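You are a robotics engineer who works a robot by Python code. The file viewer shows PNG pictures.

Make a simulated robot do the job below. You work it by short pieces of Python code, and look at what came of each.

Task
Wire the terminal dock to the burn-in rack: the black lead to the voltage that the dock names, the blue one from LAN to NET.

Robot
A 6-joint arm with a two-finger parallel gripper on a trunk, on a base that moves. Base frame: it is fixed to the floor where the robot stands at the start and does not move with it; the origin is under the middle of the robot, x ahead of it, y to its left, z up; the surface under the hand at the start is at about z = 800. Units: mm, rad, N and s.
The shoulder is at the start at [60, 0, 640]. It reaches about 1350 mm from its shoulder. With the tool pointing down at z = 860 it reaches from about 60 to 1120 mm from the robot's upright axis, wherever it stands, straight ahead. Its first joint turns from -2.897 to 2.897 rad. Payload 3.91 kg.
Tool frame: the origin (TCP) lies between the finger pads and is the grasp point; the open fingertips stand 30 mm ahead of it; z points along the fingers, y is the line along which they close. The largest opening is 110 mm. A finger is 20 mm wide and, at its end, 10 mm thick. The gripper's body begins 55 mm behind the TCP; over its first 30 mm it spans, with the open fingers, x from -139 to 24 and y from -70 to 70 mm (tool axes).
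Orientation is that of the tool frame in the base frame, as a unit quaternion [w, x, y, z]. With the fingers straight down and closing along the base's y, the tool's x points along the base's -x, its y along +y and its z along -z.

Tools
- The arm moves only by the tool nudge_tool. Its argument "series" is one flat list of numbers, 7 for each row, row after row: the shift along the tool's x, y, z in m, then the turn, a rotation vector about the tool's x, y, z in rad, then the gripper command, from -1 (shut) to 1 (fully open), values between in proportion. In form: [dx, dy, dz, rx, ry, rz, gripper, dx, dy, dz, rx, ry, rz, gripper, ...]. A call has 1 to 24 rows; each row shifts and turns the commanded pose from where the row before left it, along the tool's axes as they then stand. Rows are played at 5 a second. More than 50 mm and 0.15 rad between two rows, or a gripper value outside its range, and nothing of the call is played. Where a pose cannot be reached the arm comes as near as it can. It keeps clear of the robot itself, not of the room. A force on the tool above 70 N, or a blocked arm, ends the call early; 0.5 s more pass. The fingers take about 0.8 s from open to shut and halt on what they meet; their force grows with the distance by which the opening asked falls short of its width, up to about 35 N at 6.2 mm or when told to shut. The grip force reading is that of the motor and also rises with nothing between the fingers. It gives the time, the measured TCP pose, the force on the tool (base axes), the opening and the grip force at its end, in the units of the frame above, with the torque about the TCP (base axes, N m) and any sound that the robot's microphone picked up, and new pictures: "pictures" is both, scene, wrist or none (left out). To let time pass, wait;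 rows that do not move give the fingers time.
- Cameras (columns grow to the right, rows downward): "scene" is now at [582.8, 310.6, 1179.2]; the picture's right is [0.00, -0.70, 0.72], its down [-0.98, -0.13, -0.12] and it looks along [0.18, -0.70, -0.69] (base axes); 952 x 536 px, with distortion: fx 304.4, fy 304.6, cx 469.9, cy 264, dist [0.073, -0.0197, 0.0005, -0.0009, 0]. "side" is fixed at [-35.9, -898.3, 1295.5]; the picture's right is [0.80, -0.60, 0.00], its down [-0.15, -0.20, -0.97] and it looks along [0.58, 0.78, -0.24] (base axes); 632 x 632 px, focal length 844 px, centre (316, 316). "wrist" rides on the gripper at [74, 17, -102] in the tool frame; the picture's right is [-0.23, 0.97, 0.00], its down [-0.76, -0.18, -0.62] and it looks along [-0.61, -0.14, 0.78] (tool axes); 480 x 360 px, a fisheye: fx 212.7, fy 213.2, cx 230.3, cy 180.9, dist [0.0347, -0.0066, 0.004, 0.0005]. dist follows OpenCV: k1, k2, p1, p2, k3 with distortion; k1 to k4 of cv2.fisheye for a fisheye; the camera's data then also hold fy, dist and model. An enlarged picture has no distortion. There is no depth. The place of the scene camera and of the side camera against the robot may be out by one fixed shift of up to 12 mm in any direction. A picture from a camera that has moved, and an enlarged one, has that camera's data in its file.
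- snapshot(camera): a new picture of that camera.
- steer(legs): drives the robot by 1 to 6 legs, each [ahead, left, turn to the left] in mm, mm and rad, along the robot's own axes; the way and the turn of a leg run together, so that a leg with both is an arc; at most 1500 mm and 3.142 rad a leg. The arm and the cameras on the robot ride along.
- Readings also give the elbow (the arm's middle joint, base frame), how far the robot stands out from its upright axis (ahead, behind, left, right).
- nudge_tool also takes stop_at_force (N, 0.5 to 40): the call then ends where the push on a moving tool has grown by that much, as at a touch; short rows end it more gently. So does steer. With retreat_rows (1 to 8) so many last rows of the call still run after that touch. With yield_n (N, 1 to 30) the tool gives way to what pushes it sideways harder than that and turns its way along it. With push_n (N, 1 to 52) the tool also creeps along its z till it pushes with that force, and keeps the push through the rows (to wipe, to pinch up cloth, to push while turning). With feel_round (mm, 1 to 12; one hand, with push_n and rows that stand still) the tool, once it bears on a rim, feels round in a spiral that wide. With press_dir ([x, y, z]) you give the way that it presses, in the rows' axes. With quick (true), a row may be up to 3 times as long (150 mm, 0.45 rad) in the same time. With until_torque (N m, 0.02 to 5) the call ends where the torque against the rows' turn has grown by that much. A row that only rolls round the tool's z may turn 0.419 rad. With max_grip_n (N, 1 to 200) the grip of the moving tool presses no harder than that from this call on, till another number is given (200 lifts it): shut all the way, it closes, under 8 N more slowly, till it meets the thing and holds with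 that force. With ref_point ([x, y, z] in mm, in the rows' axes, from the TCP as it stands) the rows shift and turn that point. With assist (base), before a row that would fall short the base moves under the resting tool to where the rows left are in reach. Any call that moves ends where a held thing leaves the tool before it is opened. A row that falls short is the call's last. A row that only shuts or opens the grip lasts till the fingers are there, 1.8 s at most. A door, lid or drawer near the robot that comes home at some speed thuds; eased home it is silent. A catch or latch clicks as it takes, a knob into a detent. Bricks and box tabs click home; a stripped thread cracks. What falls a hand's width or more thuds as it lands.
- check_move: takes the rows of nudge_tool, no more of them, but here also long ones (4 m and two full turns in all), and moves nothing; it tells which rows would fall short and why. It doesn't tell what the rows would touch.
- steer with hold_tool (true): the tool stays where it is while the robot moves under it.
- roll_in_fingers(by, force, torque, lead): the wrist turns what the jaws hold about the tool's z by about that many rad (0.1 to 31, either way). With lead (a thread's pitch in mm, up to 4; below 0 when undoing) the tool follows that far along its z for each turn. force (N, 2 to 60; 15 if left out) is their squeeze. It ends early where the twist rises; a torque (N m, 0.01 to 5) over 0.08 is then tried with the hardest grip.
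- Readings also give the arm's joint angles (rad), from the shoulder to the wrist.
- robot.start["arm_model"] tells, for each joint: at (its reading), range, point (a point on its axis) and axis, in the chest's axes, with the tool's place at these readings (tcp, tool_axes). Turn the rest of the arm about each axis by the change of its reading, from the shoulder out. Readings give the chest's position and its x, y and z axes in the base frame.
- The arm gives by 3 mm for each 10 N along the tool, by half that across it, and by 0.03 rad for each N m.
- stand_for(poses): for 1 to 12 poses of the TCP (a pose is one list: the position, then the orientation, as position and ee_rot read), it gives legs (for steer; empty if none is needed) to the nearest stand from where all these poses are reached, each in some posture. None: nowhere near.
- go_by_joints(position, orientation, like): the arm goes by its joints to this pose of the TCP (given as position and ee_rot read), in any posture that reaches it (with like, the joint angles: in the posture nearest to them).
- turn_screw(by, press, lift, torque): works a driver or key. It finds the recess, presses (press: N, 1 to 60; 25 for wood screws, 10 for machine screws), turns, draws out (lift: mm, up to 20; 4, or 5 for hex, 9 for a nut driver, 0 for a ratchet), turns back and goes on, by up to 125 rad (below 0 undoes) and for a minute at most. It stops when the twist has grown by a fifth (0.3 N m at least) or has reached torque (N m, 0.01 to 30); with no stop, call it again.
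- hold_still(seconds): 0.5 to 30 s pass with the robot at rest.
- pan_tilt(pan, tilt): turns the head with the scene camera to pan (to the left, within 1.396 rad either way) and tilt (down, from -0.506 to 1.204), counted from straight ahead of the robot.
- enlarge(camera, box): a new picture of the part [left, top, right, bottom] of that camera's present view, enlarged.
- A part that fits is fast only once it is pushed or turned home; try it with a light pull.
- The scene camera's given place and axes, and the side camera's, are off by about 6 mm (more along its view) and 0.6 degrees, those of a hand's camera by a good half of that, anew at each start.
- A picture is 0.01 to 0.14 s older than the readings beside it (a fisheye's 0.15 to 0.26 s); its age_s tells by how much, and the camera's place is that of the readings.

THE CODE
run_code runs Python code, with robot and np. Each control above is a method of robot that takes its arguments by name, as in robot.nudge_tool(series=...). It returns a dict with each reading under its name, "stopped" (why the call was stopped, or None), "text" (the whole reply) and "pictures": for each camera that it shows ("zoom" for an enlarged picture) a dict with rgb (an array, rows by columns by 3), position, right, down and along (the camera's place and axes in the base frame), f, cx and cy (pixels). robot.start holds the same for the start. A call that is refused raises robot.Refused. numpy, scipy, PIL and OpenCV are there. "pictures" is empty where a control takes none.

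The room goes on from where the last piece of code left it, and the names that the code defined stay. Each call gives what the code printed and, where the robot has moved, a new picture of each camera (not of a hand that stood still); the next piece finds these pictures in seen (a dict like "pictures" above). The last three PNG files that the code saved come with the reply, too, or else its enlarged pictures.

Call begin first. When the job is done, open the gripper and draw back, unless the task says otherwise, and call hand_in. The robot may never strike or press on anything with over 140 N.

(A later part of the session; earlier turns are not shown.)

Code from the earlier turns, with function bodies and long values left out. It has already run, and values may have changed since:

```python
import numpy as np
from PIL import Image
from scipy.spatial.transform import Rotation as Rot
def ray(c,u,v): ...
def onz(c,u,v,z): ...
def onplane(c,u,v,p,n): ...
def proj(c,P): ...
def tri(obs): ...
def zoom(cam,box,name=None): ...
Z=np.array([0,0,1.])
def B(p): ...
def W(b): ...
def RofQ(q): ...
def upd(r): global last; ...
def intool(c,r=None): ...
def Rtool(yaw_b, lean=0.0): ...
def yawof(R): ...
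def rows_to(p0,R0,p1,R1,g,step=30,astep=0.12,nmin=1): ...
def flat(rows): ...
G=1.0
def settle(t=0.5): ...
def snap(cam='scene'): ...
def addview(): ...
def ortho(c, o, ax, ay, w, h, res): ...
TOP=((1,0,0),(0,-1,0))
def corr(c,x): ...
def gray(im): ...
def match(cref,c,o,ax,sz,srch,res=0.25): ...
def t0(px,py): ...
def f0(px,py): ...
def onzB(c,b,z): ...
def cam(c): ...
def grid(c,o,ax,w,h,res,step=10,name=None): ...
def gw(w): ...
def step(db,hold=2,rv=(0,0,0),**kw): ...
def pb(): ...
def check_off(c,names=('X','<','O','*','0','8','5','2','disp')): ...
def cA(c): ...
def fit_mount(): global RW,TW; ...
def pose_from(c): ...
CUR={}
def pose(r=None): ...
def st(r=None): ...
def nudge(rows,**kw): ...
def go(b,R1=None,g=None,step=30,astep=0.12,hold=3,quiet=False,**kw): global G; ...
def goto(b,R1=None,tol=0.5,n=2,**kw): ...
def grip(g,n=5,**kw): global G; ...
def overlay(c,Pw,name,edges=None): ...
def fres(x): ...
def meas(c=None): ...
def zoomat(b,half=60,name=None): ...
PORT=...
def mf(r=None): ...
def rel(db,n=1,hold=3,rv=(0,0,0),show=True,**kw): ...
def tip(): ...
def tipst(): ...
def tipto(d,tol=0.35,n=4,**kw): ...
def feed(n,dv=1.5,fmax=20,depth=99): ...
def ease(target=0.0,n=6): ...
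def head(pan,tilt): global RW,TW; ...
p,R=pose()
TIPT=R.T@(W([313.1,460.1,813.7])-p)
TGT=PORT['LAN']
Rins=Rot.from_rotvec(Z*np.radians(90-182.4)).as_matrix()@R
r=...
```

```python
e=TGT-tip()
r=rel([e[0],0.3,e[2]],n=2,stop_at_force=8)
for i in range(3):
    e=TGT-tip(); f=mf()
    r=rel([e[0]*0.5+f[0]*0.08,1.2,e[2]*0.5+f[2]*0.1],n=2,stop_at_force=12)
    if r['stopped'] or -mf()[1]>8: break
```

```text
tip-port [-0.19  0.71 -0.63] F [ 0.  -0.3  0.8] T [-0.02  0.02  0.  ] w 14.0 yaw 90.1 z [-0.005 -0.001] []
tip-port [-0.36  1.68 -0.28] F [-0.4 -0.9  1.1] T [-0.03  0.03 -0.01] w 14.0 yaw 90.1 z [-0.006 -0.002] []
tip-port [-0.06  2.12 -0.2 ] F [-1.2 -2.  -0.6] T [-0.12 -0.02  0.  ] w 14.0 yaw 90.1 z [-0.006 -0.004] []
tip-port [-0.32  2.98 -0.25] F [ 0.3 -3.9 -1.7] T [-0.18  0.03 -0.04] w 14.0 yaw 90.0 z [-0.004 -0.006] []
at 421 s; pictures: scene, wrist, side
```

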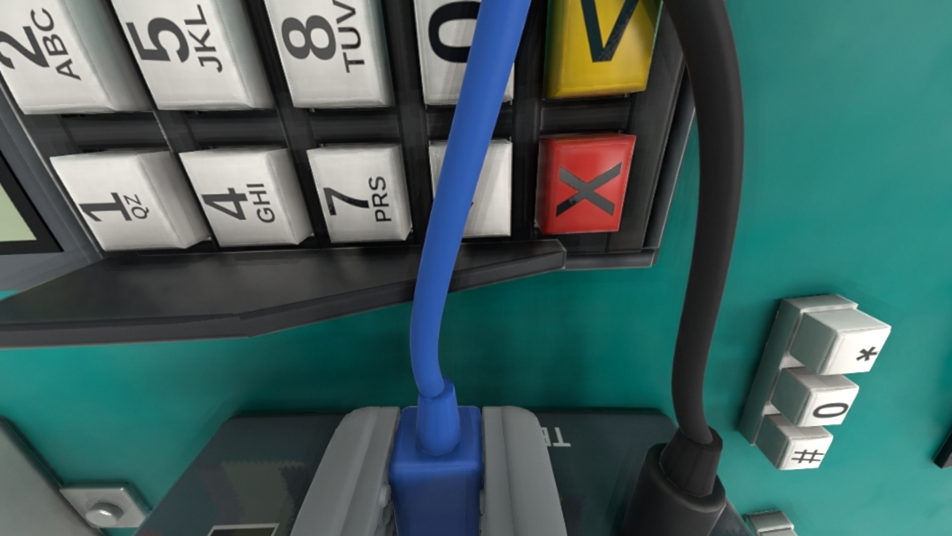

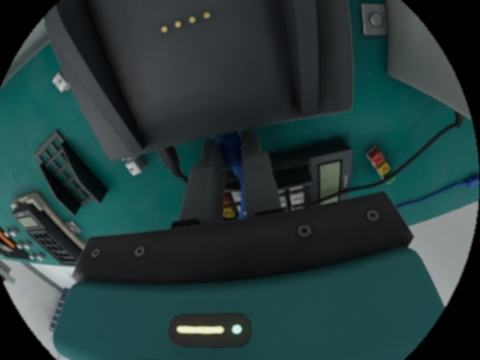

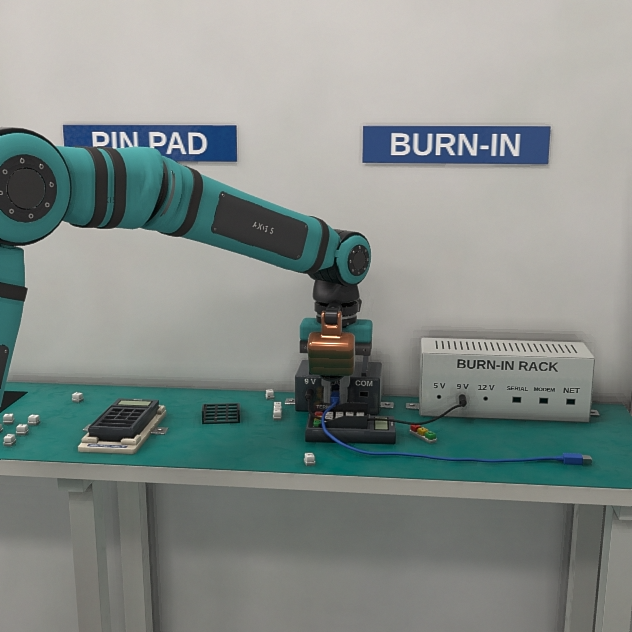

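```python
feed(12,fmax=17)
```

```text
tip-port [ 0.02  5.76 -0.23] F [-0.7 -3.8  0.4] T [-0.09  0.07  0.01] w 14.0 yaw 90.1 z [-0.005 -0.004] []
tip-port [ 0.01  5.76 -0.23] F [-0.8 -3.9  1.3] T [-0.11  0.02  0.01] w 14.0 yaw 90.1 z [-0.006 -0.004] []
tip-port [ 0.18  6.95 -0.3 ] F [-1.9 -7.8  1.4] T [-0.22  0.04  0.04] w 14.0 yaw 90.1 z [-0.007 -0.007] []
tip-port [ 0.06  7.99 -0.3 ] F [  0.2 -10.7   1.6] T [-0.27 -0.02 -0.05] w 14.0 yaw 90.0 z [-0.005 -0.009] []
tip-port [-0.2   9.59 -0.27] F [  1.4 -11.2  -0.6] T [-0.27 -0.03 -0.06] w 14.0 yaw 90.0 z [-0.005 -0.01 ] []
tip-port [-0.31 10.86 -0.27] F [ 1.3 -9.2 -1.1] T [-0.26 -0.03 -0.06] w 14.0 yaw 90.0 z [-0.005 -0.01 ] ['heard: snap']
tip-port [-0.25 12.33 -0.2 ] F [-0.7 -9.8 -1.5] T [-0.28  0.04  0.02] w 14.0 yaw 90.1 z [-0.006 -0.01 ] []
tip-port [-0.28 12.4  -0.25] F [ -2.1 -14.4  -0.2] T [-0.39  0.05  0.07] w 14.0 yaw 90.1 z [-0.007 -0.013] []
tip-port [-0.2  12.51 -0.25] F [ -4.3 -24.3  -1.3] T [-0.64  0.09  0.1 ] w 14.0 yaw 90.2 z [-0.01  -0.022] []
at 432 s; pictures: scene, wrist, side
```

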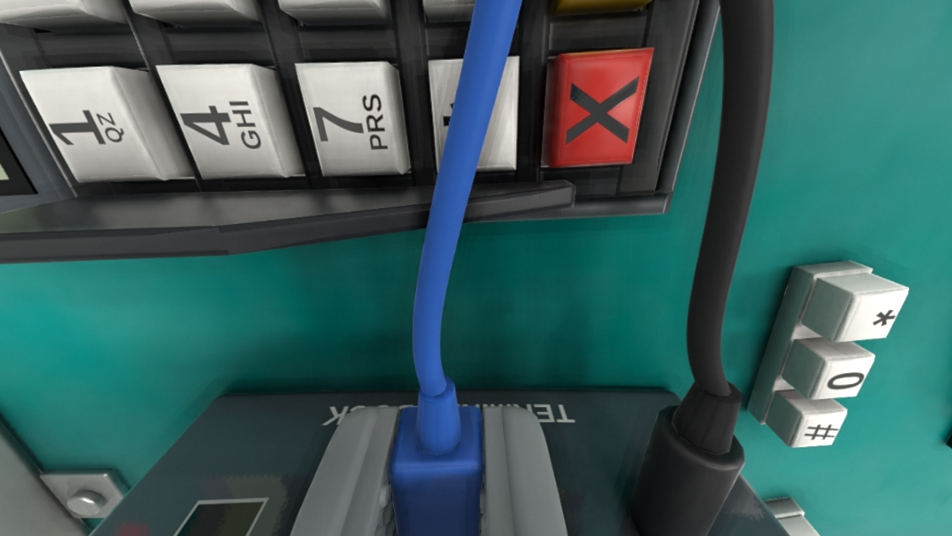

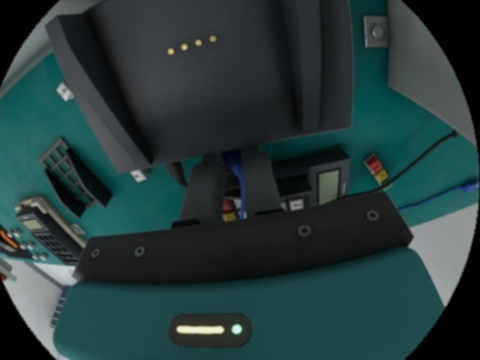

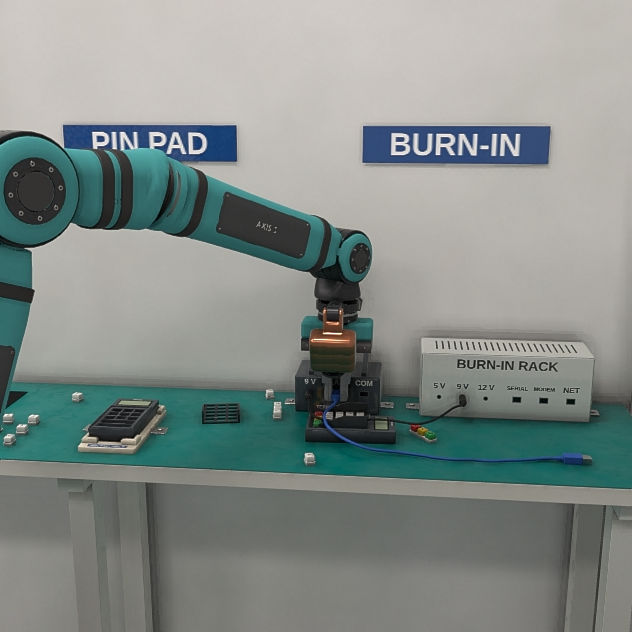

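```python
ease(2.5,n=7)
ease(0,n=2)
grip(gw(26),n=5)
p=pb()
go([p[0],p[1]-3,905],step=6,stop_at_force=5)
goto([477,585,935],Rtool(90),n=0)
c1=zoomat([460,605,843],90,'a.png')
goto([650,525,1020],Rtool(90),n=0)
grid(CUR['c'],[640,530,812],TOP,1400,640,0.38,step=20,name='b.png')
```

```text
tip-port [-0.22 12.52 -0.28] F [ -0.6 -19.4  -1.6] T [-0.52  0.    0.01] w 14.0 yaw 90.1 z [-0.006 -0.018] []
tip-port [-0.22 12.47 -0.27] F [  0.9 -14.8   0.7] T [-0.39 -0.05  0.  ] w 14.0 yaw 90.0 z [-0.005 -0.013] []
tip-port [-0.19 12.44 -0.18] F [ 0.3 -4.9 -0.9] T [-0.18 -0.03 -0.01] w 14.0 yaw 90.1 z [-0.005 -0.008] []
tip-port [-0.3  12.4  -0.13] F [2.6 0.1 0.3] T [-0.06 -0.01 -0.08] w 14.0 yaw 90.0 z [-0.003 -0.001] []
tip-port [-0.29 12.39 -0.22] F [-0.5 -0.   1. ] T [-0.04 -0.03  0.  ] w 14.0 yaw 90.1 z [-0.005 -0.001] []
tip-port [-0.21 12.39 -0.22] F [-1.   0.6  1.6] T [0.01 0.02 0.04] w 14.0 yaw 90.1 z [-0.005 -0.001] []
tip-port [-0.29 12.37 -0.13] F [-0.4  4.  -1.1] T [ 0.01  0.01 -0.01] w 14.0 yaw 90.1 z [-0.006 -0.   ] []
tip-port [-0.24 12.34 -0.2 ] F [-1.6  1.3 -1.6] T [-0.04  0.04  0.03] w 14.0 yaw 90.1 z [-0.006 -0.002] []
tip-port [-0.23 12.28 -0.18] F [1.6 1.2 0.6] T [-0.03 -0.04 -0.06] w 14.0 yaw 90.0 z [-0.004 -0.001] []
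t 442.9 B [476.57 608.33 867.43] yaw 90.0 z [-0.004 -0.002 -1.   ] F [-0.8  1.  -0.5] T [0.01 0.01 0.01] w 25.8 g 0.0 q6 2.489 stop None ['mean force: [0.37, 0.03, 0.06]', "joints allow a turn about the tool's z of: [0.524, -5.411]"]
t 445.2 B [477.17 605.34 905.93] yaw 90.0 z [-0.004 -0.002 -1.   ] F [ 0.2 -0.8  0.5] T [ 0.02 -0.01 -0.02] w 25.8 g 0.1 q6 2.487 stop None ['mean force: [-0.09, 0.08, 0.12]', "joints allow a turn about the tool's z of: [0.524, -5.411]"]
t 446.5 B [477.79 584.73 935.25] yaw 90.0 z [-0.004 -0.001 -1.   ] F [-0.6 -0.3 -0.4] T [ 0.03 -0.02  0.01] w 25.8 g 0.0 q6 2.468 stop None ['mean force: [0.06, -0.28, 0.15]', "joints allow a turn about the tool's z of: [0.524, -5.411]"]
t 448.5 B [ 653.03  522.72 1019.2 ] yaw 90.0 z [ 0.001 -0.    -1.   ] F [ 0.  -0.6 -0.6] T [-0.01 -0.01 -0.02] w 25.8 g 0.0 q6 2.239 stop None ['mean force: [0.03, -0.46, 0.66]', "joints allow a turn about the tool's z of: [0.698, -5.236]"]
at 449 s; pictures: scene, wrist, side, a.png, b.png
```

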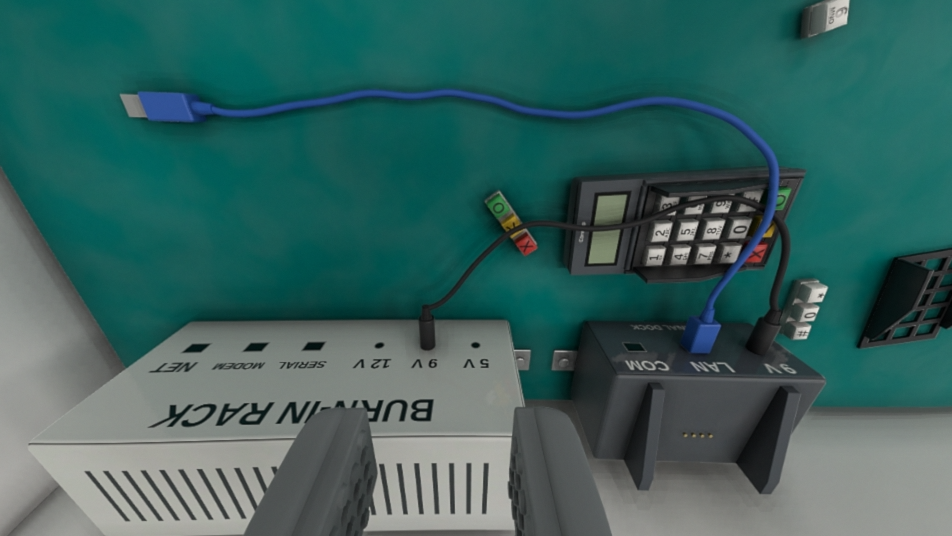

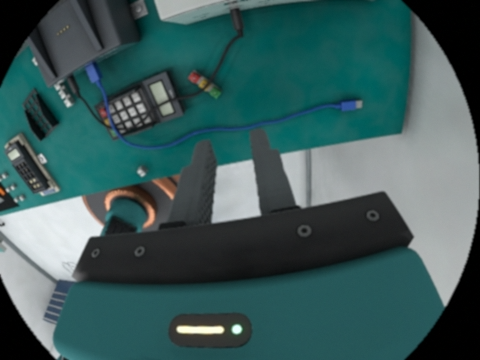

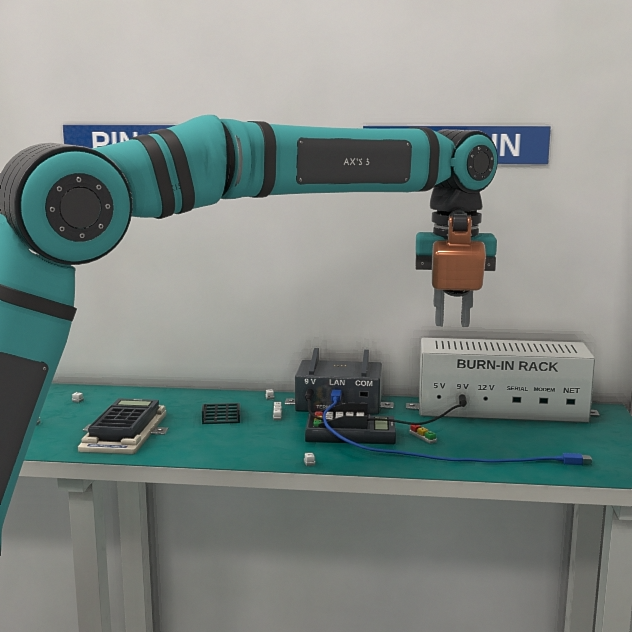

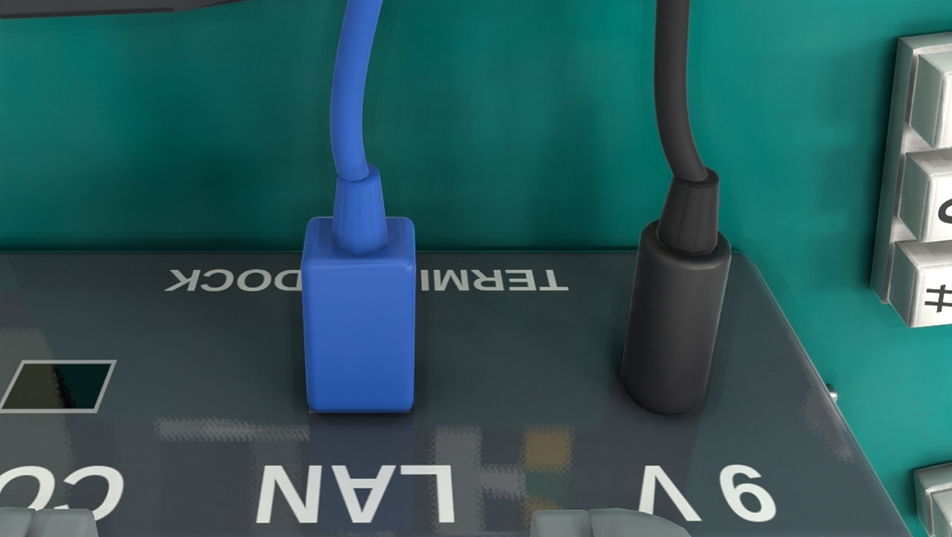

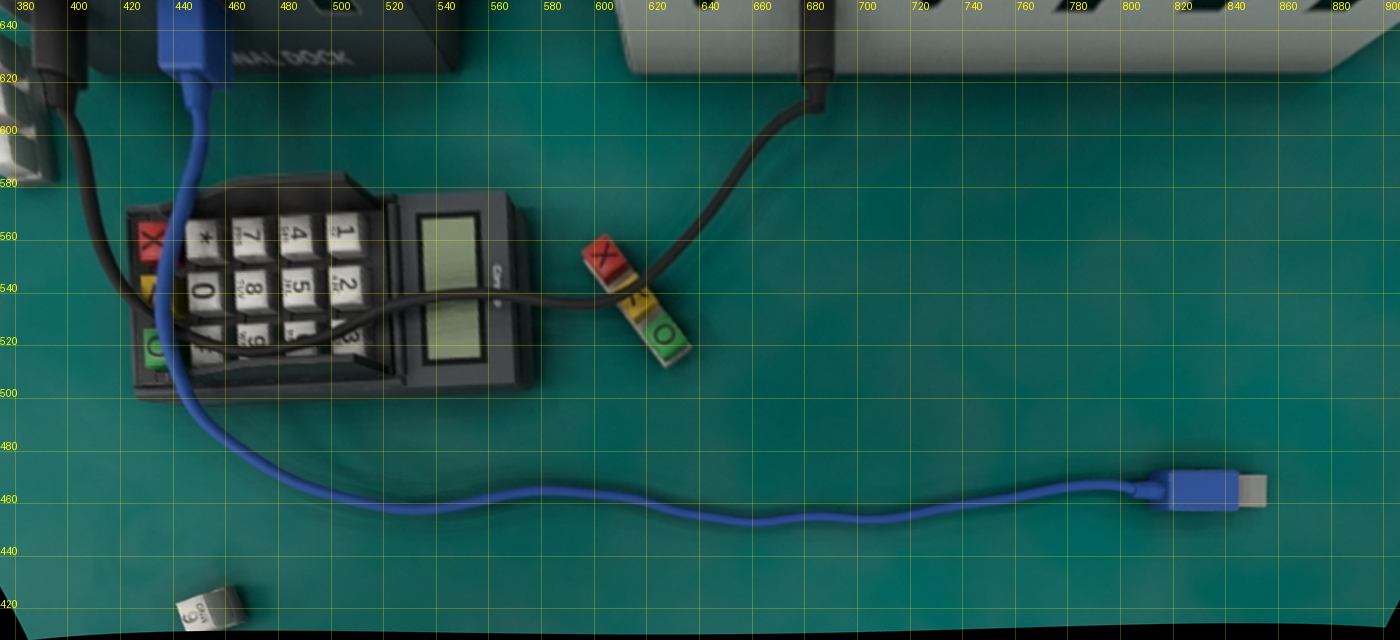

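```python
go([760,470,960],Rtool(180),g=gw(24),quiet=True)
goto([790,465,890],Rtool(180),n=0)
ca=zoomat([832,465,814],110)
goto([825,465,878],Rtool(180),n=1)
cb=zoomat([832,465,814],100)
Image.fromarray(np.vstack([np.array(grid(c,[832,465,819.7],TOP,1000,400,0.07,step=2)) for c in (ca,cb)])).save('a.png')
```

```text
t 454.3 B [792.34 465.55 888.05] yaw -179.6 z [ 0.005  0.001 -1.   ] F [-0.2 -0.8 -0.1] T [-0.01  0.03  0.01] w 23.7 g 0.1 q6 0.508 stop None ['mean force: [0.25, -0.49, -0.34]', "joints allow a turn about the tool's z of: [2.443, -3.491]"]
t 456.3 B [823.7  465.72 878.43] yaw 179.9 z [-0.  0. -1.] F [-0.7 -0.8 -0.4] T [-0.01  0.    0.04] w 23.7 g 0.1 q6 0.499 stop None ['mean force: [0.38, 0.18, -0.27]', "joints allow a turn about the tool's z of: [2.443, -3.491]"]
at 456 s; pictures: scene, wrist, side, a.png
```

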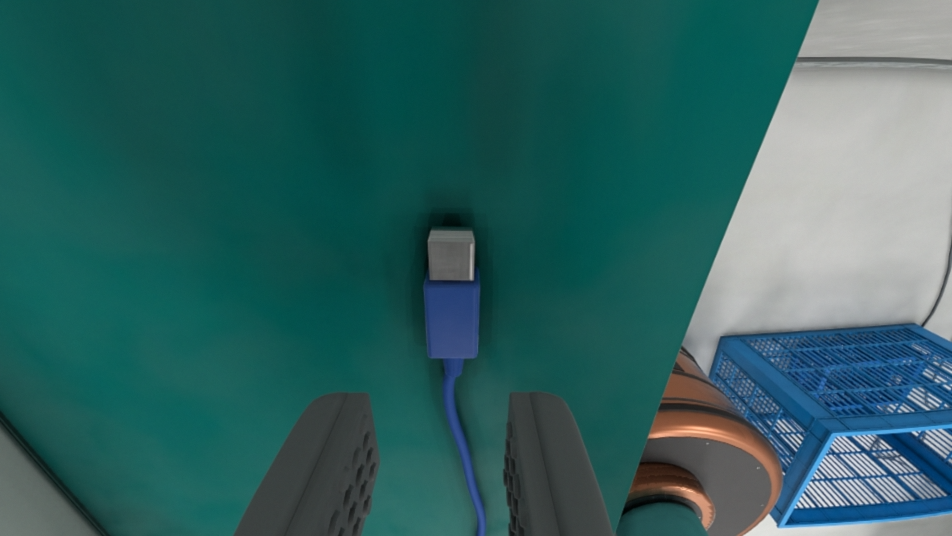

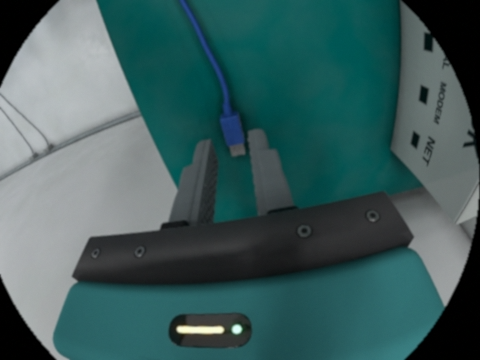

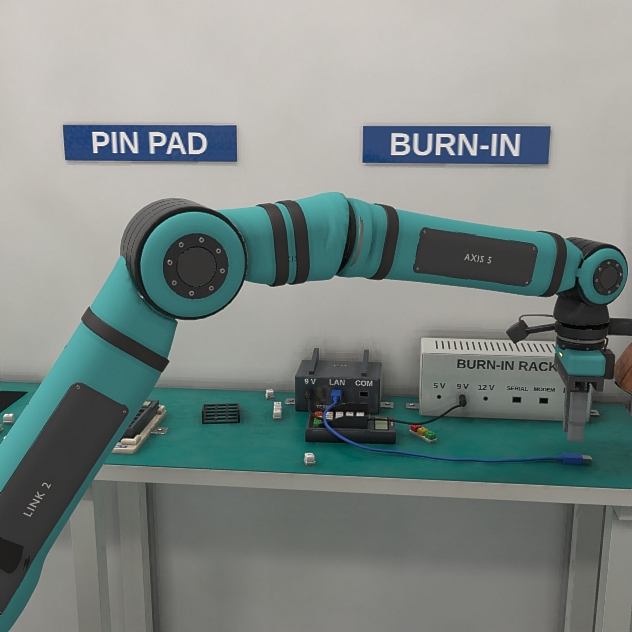

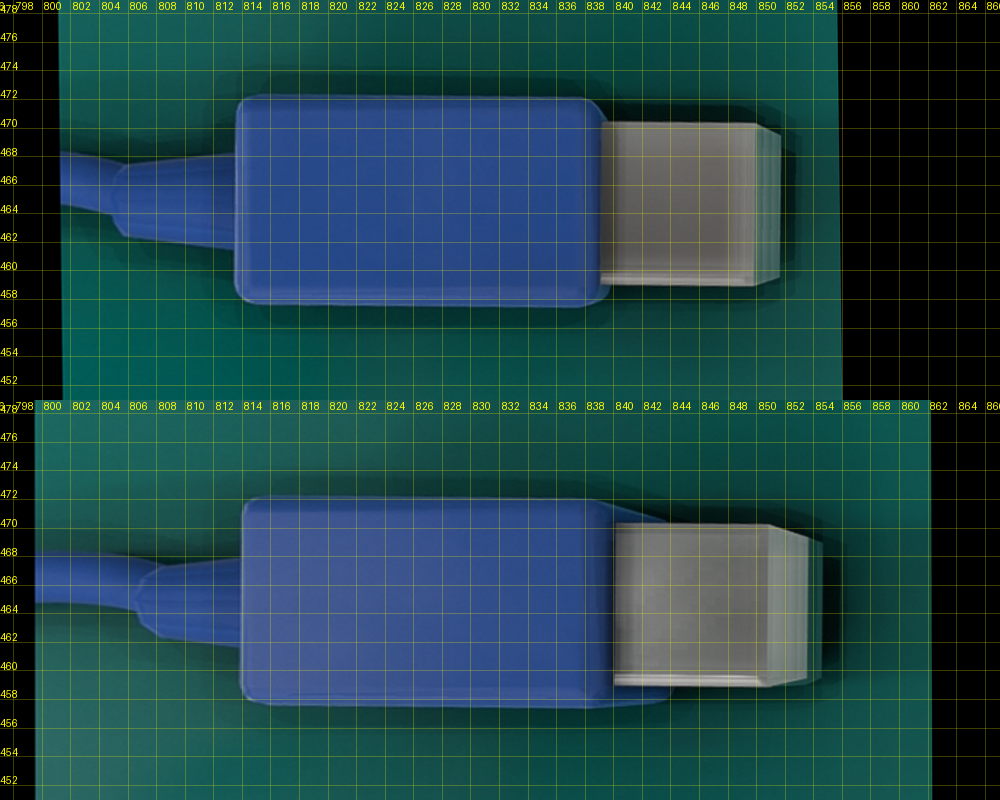

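```python
Rg=Rtool(179.5)
goto([823.5,464.8,852],Rg,n=2)
r=go([823.5,464.8,839],Rg,step=2,stop_at_force=4)
if np.abs(pb()-[823.5,464.8,839]).max()>1.0 or np.abs(B(pose()[1][:,2])[:2]).max()>0.005: goto([823.5,464.8,839],Rg,n=2,tol=0.9,stop_at_force=4)
r=grip(-1,n=7,max_grip_n=200)
gp=pose(); cg=zoomat([843,465,814],85,'b.png')
grid(cg,[843,465,813.7],TOP,900,440,0.05,step=2,name='a.png')
```

```text
t 459.0 B [823.71 465.   852.02] yaw 179.8 z [ 0.002 -0.    -1.   ] F [ 0.1 -0.1  0.4] T [0.05 0.01 0.  ] w 23.7 g 0.1 q6 0.501 stop None ['mean force: [0.09, 0.09, 0.11]', "joints allow a turn about the tool's z of: [2.443, -3.491]"]
t 461.2 B [822.89 463.99 837.93] yaw 179.7 z [ 0.002 -0.    -1.   ] F [ 0.2 -0.2  0.4] T [ 0.04 -0.01  0.01] w 23.7 g 0.0 q6 0.501 stop None ['mean force: [-0.04, -0.18, 0.3]', "joints allow a turn about the tool's z of: [2.443, -3.491]"]
t 464.2 B [823.57 464.95 839.11] yaw 179.7 z [-0.001 -0.    -1.   ] F [-0.1 -0.1  1.3] T [0.   0.   0.02] w 23.7 g 0.1 q6 0.501 stop None ['mean force: [-0.02, 0.09, -0.25]', "joints allow a turn about the tool's z of: [2.443, -3.491]"]
t 466.0 B [823.82 464.95 839.39] yaw 179.7 z [-0.003 -0.    -1.   ] F [ 0.2  0.1 -0.3] T [0.01 0.01 0.02] w 13.8 g 35.4 q6 0.501 stop None ['mean force: [-0.05, 0.21, -0.03]', "joints allow a turn about the tool's z of: [2.443, -3.491]"]
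at 466 s; pictures: scene, wrist, side, b.png, a.png
```

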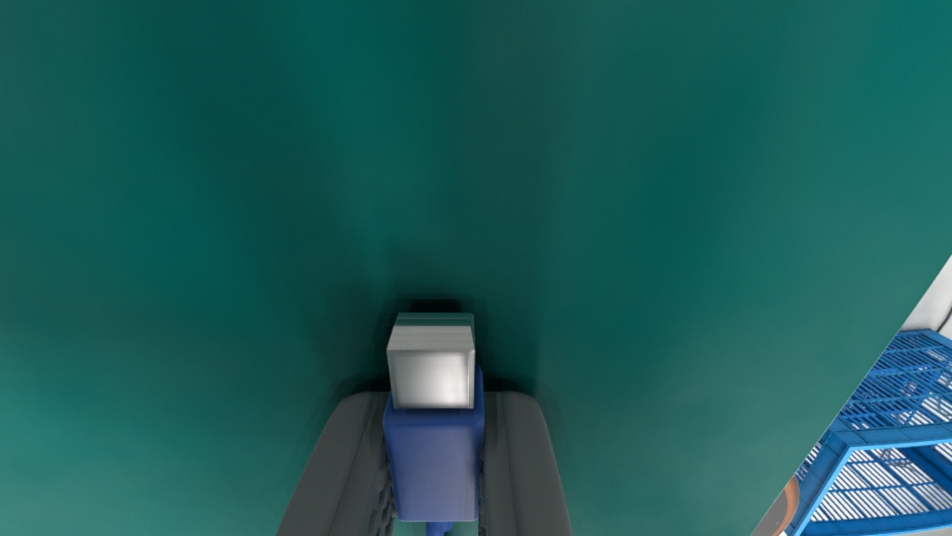

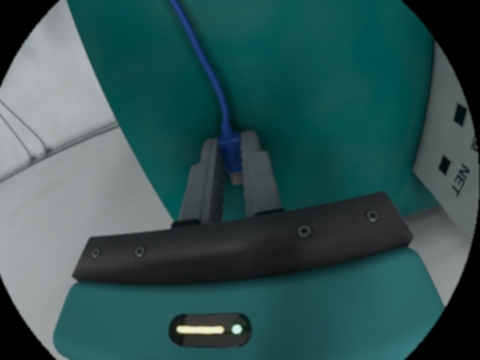

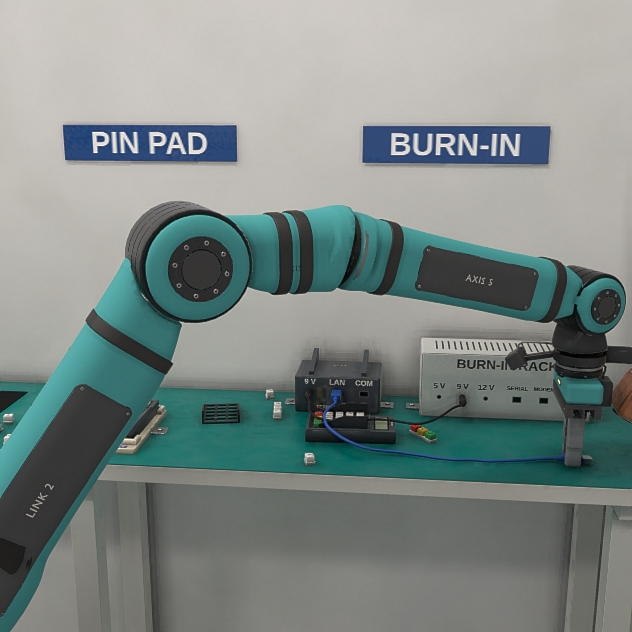

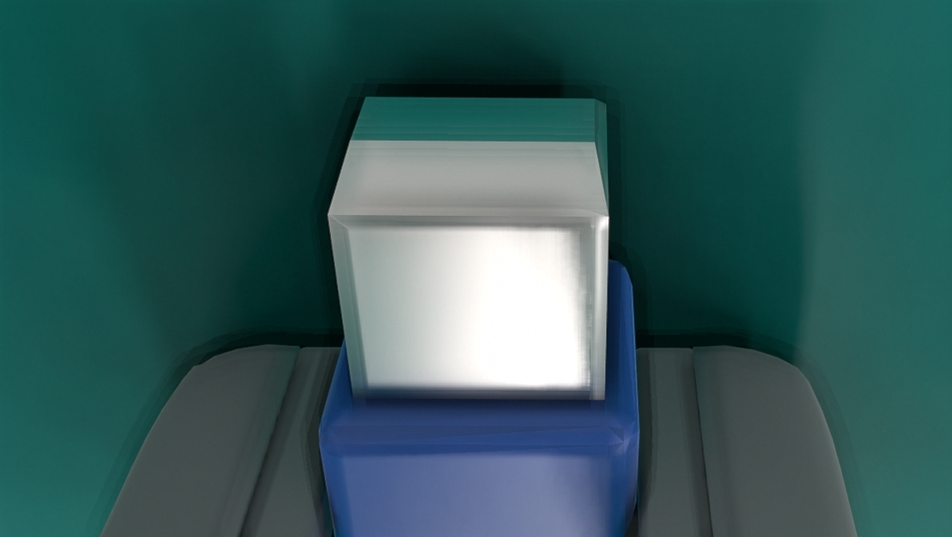

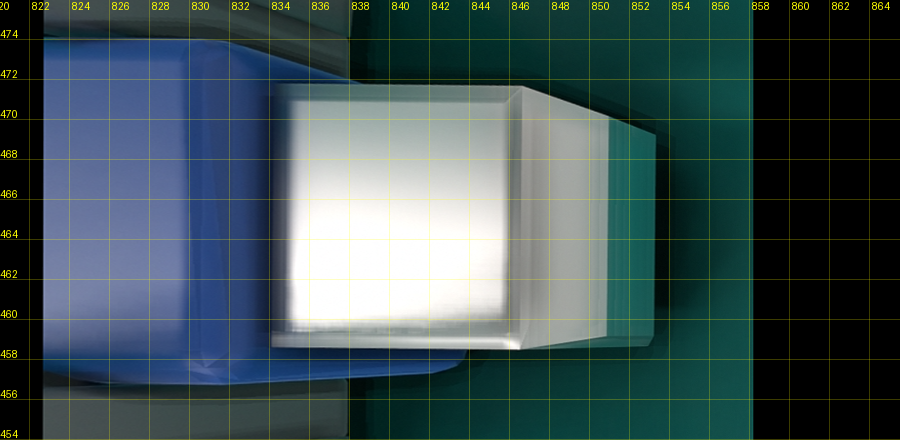

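```python
p,R=pose(); TIPT=R.T@(W([852.1,464.4,813.7])-p); print(TIPT); TGT=PORT['NET']
Rins=Rot.from_rotvec(Z*np.radians(270-179.6)).as_matrix()@R
go([820,466,880],step=10,quiet=True)
go([812,468,935],step=10)
cg2=zoomat(tip(),70,'c.png'); print(proj(cg2,W(tip())))
head(0.7,0.35);head(1.39,0.5)
go([812,485,1010],Rtool(190),step=8,stop_at_force=4)
zs=zoom('side',[280,250,632,500],'a.png')
```

```text
[-28.35   -0.418  25.613]
t 469.8 B [811.16 469.   935.48] yaw 179.7 z [-0.002  0.    -1.   ] F [-0.3 -0.3 -0.3] T [0. 0. 0.] w 13.8 g 35.3 q6 0.511 stop None ['mean force: [-0.09, 0.26, 0.15]', "joints allow a turn about the tool's z of: [2.443, -3.491]"]
[[473.804 270.923]]
, tilt: [0.7, 0.351] [1038.0, 304.0, 305.0, 305.0]
[-71.451  70.901 -45.91 ]
t 472.3 B [811.09 468.93 935.28] yaw 179.7 z [-0.003 -0.    -1.   ] F [0.  0.7 1.1] T [-0.02 -0.01 -0.03] w 13.8 g 34.5 q6 0.511 stop None ['mean force: [0.08, 0.26, -0.3]']
, tilt: [1.389, 0.499] [1038.0, 304.0, 305.0, 305.0]
[ -55.223  104.921 -110.576]
t 474.9 B [811.1  468.92 935.28] yaw 179.7 z [-0.003 -0.    -1.   ] F [ 0.4  0.6 -0.1] T [ 0.01 -0.01  0.  ] w 13.8 g 35.3 q6 0.511 stop None ['mean force: [0.09, 0.17, -0.32]']
t 478.8 B [ 813.11  484.88 1010.13] yaw -170.1 z [-0.002 -0.    -1.   ] F [ 0.2 -0.6 -0.2] T [-0.03 -0.03 -0.04] w 13.8 g 35.1 q6 0.349 stop None ['mean force: [-0.07, -0.16, -0.04]', "joints allow a turn about the tool's z of: [2.618, -3.316]"]
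at 479 s; pictures: scene, wrist, side, c.png, a.png
```

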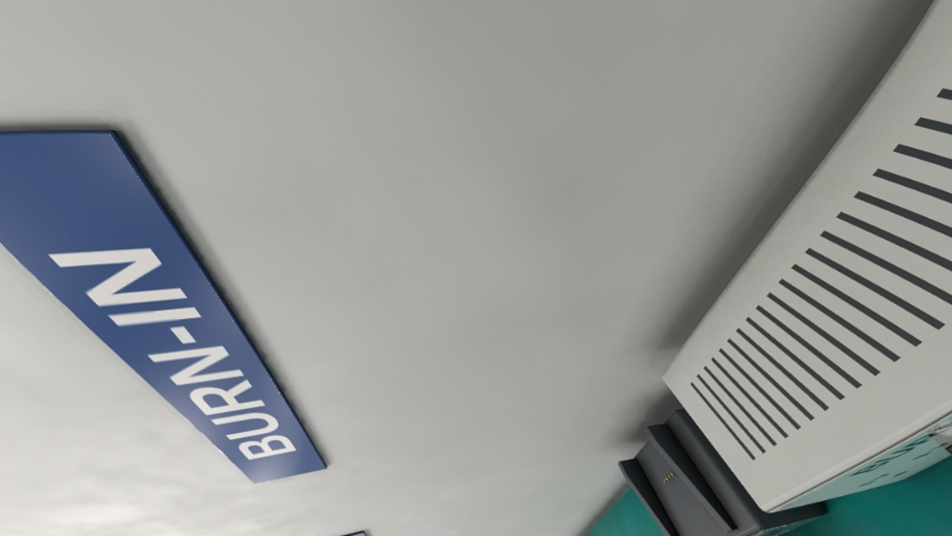

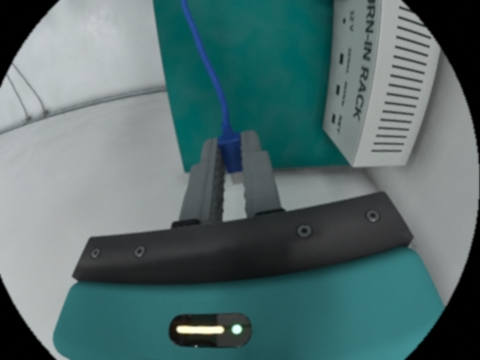

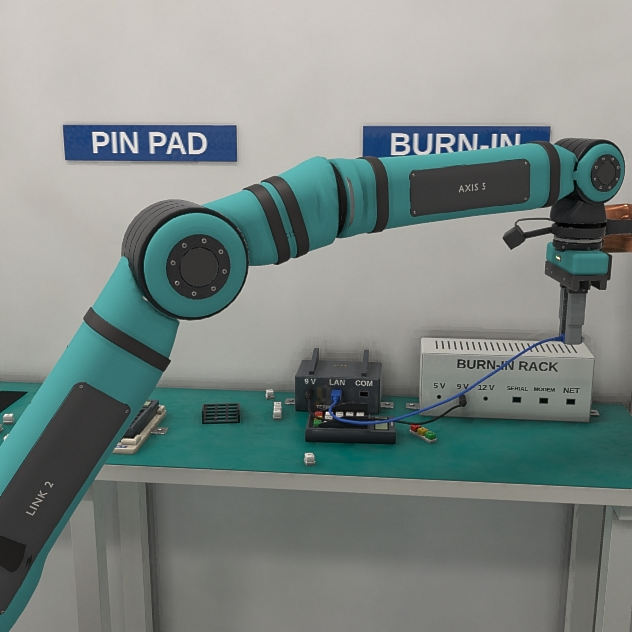

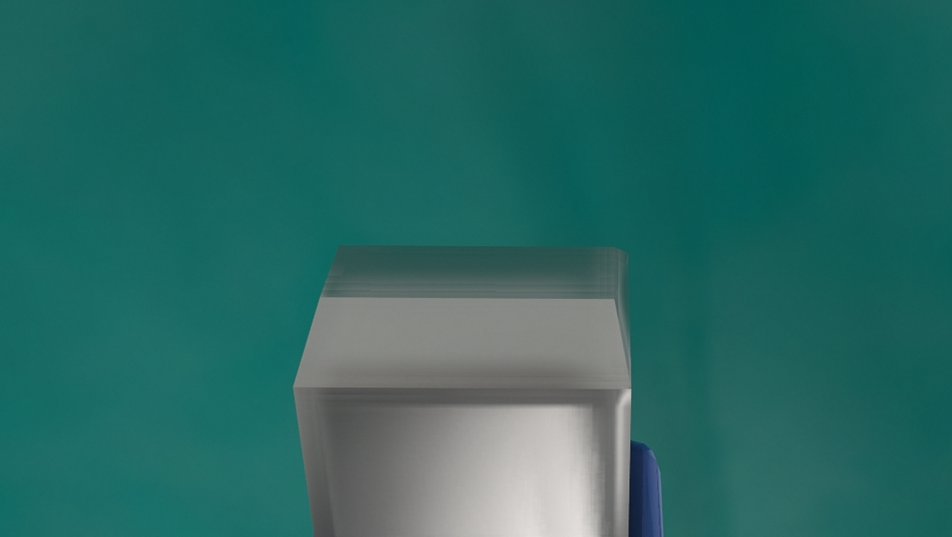

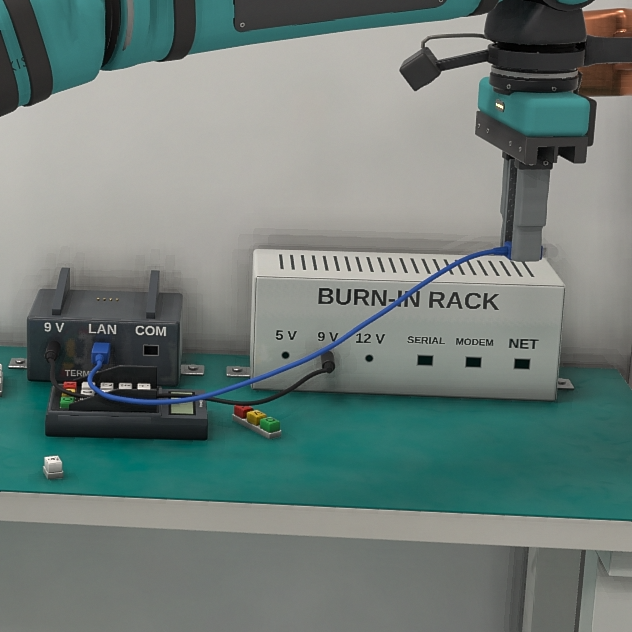

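```python
p,R=pose()
print(robot.check_move(series=flat(rows_to(p,R,W([820,505,1068]),Rtool(215),G)))['text'])
go([820,505,1068],Rtool(215),step=8,stop_at_force=4)
zs=zoom('side',[280,250,632,500],'a.png')
go([826,545,1062],Rtool(245),step=8,astep=0.06,stop_at_force=4)
zs=zoom('side',[280,250,632,500],'b.png')
```

```text
every row is in reach
t 482.0 B [ 819.63  505.38 1067.56] yaw -145.1 z [-0.003  0.    -1.   ] F [ 0.  -0.8 -0.5] T [-0.01 -0.01 -0.01] w 13.8 g 35.2 q6 -0.072 stop None ['mean force: [-0.21, -0.32, -0.15]', "joints allow a turn about the tool's z of: [2.793, -2.618]"]
t 484.6 B [ 826.08  544.42 1063.09] yaw -115.0 z [-0.    -0.001 -1.   ] F [-0.6 -0.2  0.6] T [-0.05  0.01 -0.01] w 13.8 g 34.8 q6 -0.564 stop None ['mean force: [-0.19, 0.21, 0.3]', "joints allow a turn about the tool's z of: [3.142, -2.094]"]
at 485 s; pictures: scene, wrist, side, a.png, b.png
```

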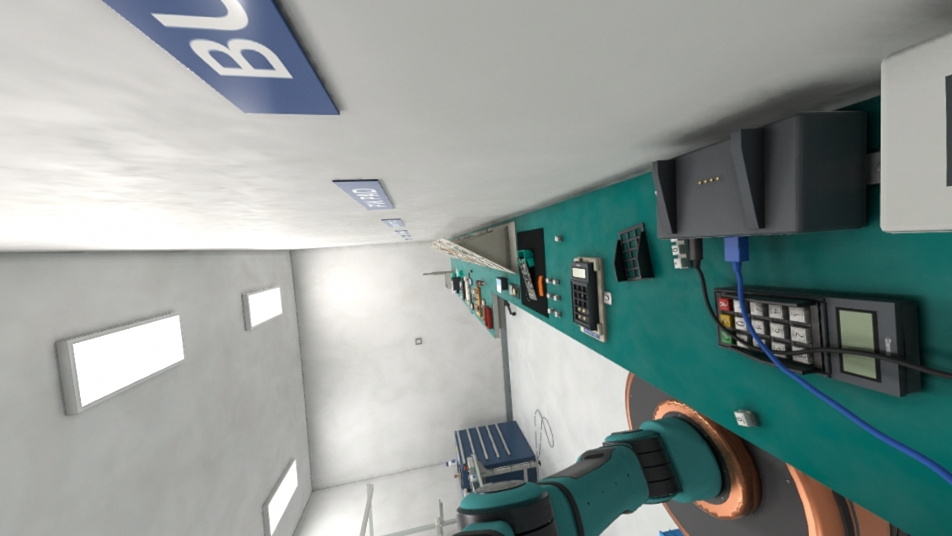

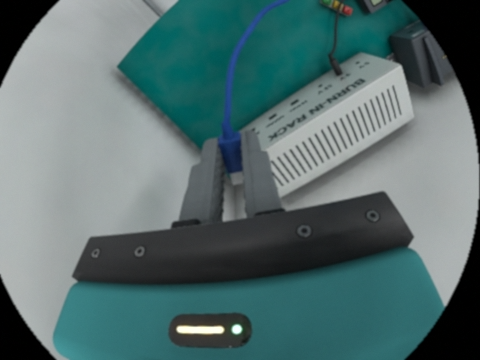

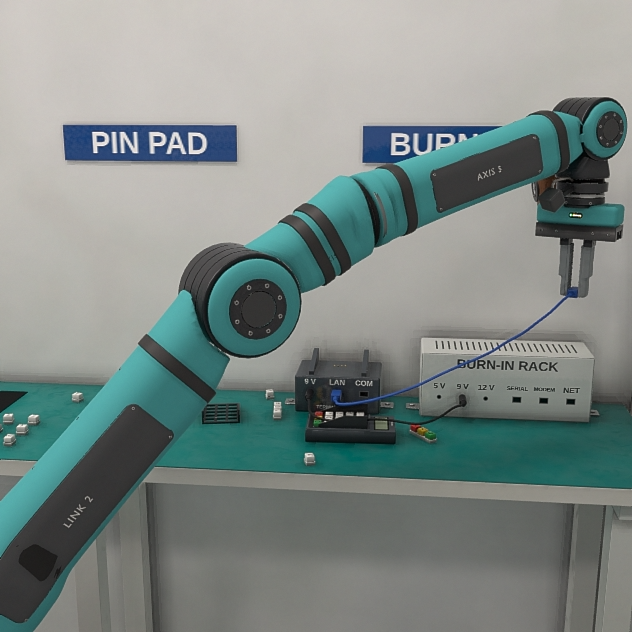

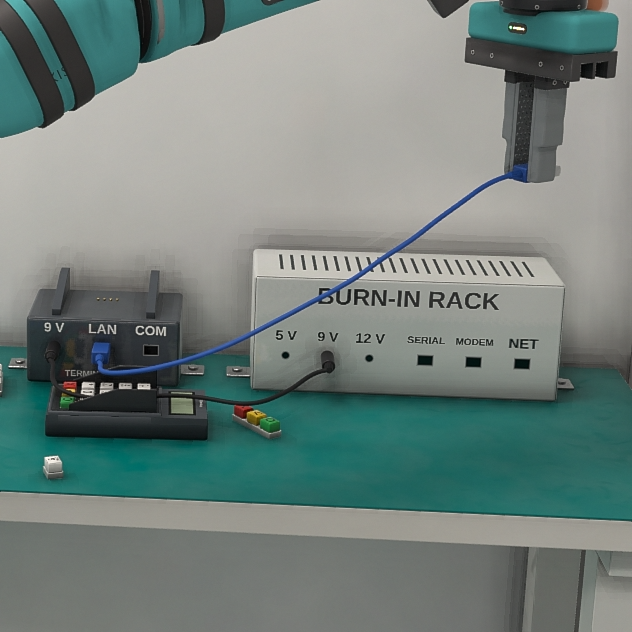

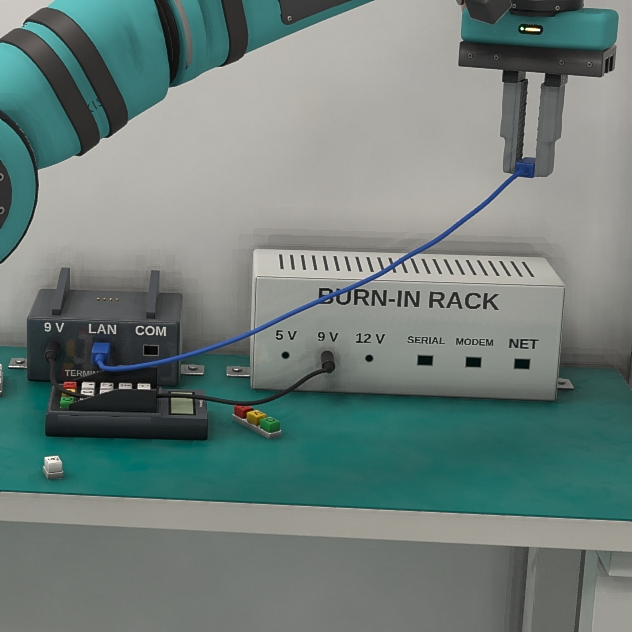

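```python
go([838,578,1020],Rins,step=8,astep=0.06,stop_at_force=4)
go([849,586,940],Rins,step=8,stop_at_force=5)
zs=zoom('side',[280,250,632,500],'a.png')
goto([849,587,888],Rins,step=8,stop_at_force=5,n=0)
zs=zoom('side',[280,250,632,500],'b.png')
```

```text
t 487.6 B [ 838.16  578.49 1019.26] yaw -89.9 z [ 0.002 -0.004 -1.   ] F [-0.5  0.2  0. ] T [-0.01 -0.01  0.  ] w 13.8 g 35.4 q6 -0.977 stop None ['mean force: [-0.11, 0.07, -0.16]', "joints allow a turn about the tool's z of: [3.665, -1.745]"]
t 491.7 B [848.95 586.92 939.56] yaw -89.5 z [ 0.001  0.005 -1.   ] F [-0.4  0.   0. ] T [0. 0. 0.] w 13.8 g 34.9 q6 -0.986 stop None ['mean force: [0.08, -0.05, -0.34]', "joints allow a turn about the tool's z of: [3.84, -1.92]"]
t 494.6 B [850.31 585.32 887.82] yaw -90.0 z [-0.    -0.004 -1.   ] F [-0.6  0.4  0.1] T [-0.04 -0.03 -0.01] w 13.8 g 35.5 q6 -0.977 stop None ['mean force: [-0.15, 0.28, -0.13]', "joints allow a turn about the tool's z of: [3.84, -1.92]"]
at 495 s; pictures: scene, wrist, side, a.png, b.png
```

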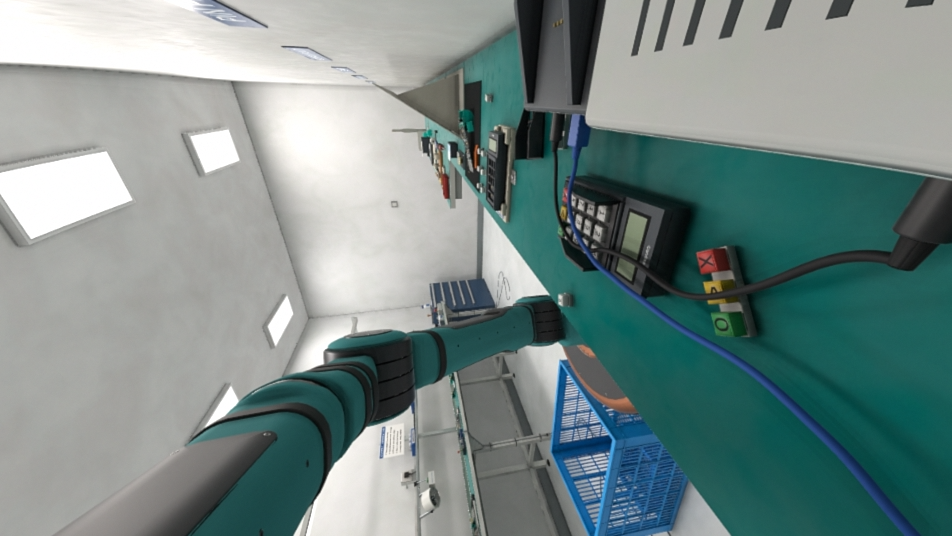

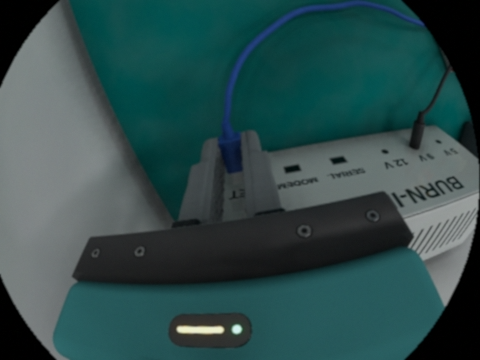

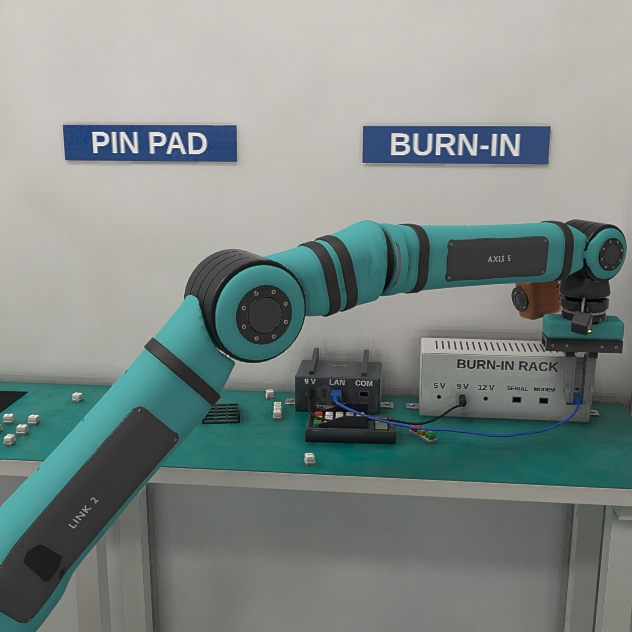

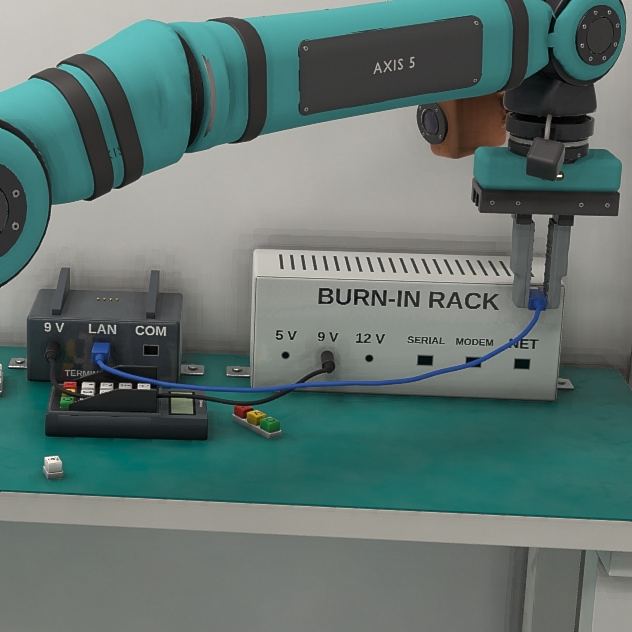

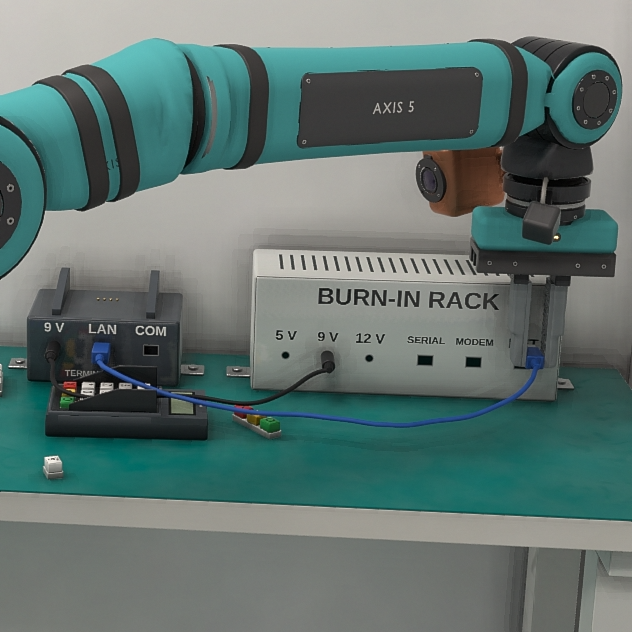

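```python
TGT=PORT['NET']+np.array([0.2,0,0.3])
goto([849.4,590,869.6],Rins,step=5,stop_at_force=5,n=1)
tipst()
tipto([0,-2.0,0],stop_at_force=5)
zs=zoom('side',[520,350,620,450],'a.png')
for i in range(5):
    e=TGT-tip(); f=mf()
    r=rel([e[0]*0.6+f[0]*0.08,1.3,e[2]*0.6+f[2]*0.1],n=2,stop_at_force=10)
    if r['stopped'] or -mf()[1]>5 or -e[1]>2.5: break
```

```text
t 496.2 B [848.93 590.03 869.73] yaw -90.0 z [-0.    -0.004 -1.   ] F [-0.4  0.2  0.2] T [-0.03  0.02 -0.04] w 13.8 g 35.3 q6 -0.972 stop None ['mean force: [-0.19, 0.43, -0.29]', "joints allow a turn about the tool's z of: [3.84, -1.92]"]
tip-port [-0.08 -6.53 -0.06] F [-0.4  0.2 -0.3] T [-0.03  0.02 -0.04] w 13.8 yaw -90.0 z [-0.    -0.004] []
tip-port [-0.71 -2.2  -0.16] F [0.1 0.1 0.2] T [ 0.    0.03 -0.02] w 13.8 yaw -90.0 z [-0.    -0.004] []
tip-port [ 0.43 -1.96 -0.76] F [ 0.  -0.1  0.1] T [-0.01 -0.01  0.  ] w 13.8 yaw -90.0 z [-0.    -0.004] []
tip-port [ 0.57 -1.7   0.63] F [ 0.2  0.1 -0.2] T [ 0.01 -0.01 -0.03] w 13.8 yaw -90.0 z [-0.    -0.004] []
tip-port [-0.2  -1.45  0.03] F [-0.3  0.6 -0.2] T [-0.01 -0.01 -0.04] w 13.8 yaw -90.0 z [-0.    -0.004] []
tip-port [ 0.03 -0.96  0.83] F [-0.2  0.1 -0.2] T [ 0.02  0.01 -0.01] w 13.8 yaw -90.0 z [-0.    -0.004] []
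tip-port [-0.31  1.18 -0.26] F [-0.5 -0.1 -0.3] T [ 0.    0.01 -0.01] w 13.8 yaw -90.0 z [-0.    -0.004] []
tip-port [-0.15  2.18 -0.39] F [ 0.8 -0.6 -0.4] T [-0.03 -0.01 -0.08] w 13.8 yaw -90.0 z [ 0.    -0.005] []
tip-port [ 0.13  3.1  -0.43] F [ 0.3 -2.3  1. ] T [-0.01  0.   -0.04] w 13.8 yaw -90.0 z [-0.    -0.005] []
tip-port [ 0.29  3.71 -0.4 ] F [-0.1 -2.9  0.3] T [-0.06 -0.01  0.04] w 13.8 yaw -90.0 z [-0.001 -0.007] []
at 506 s; pictures: scene, wrist, side, a.png
```

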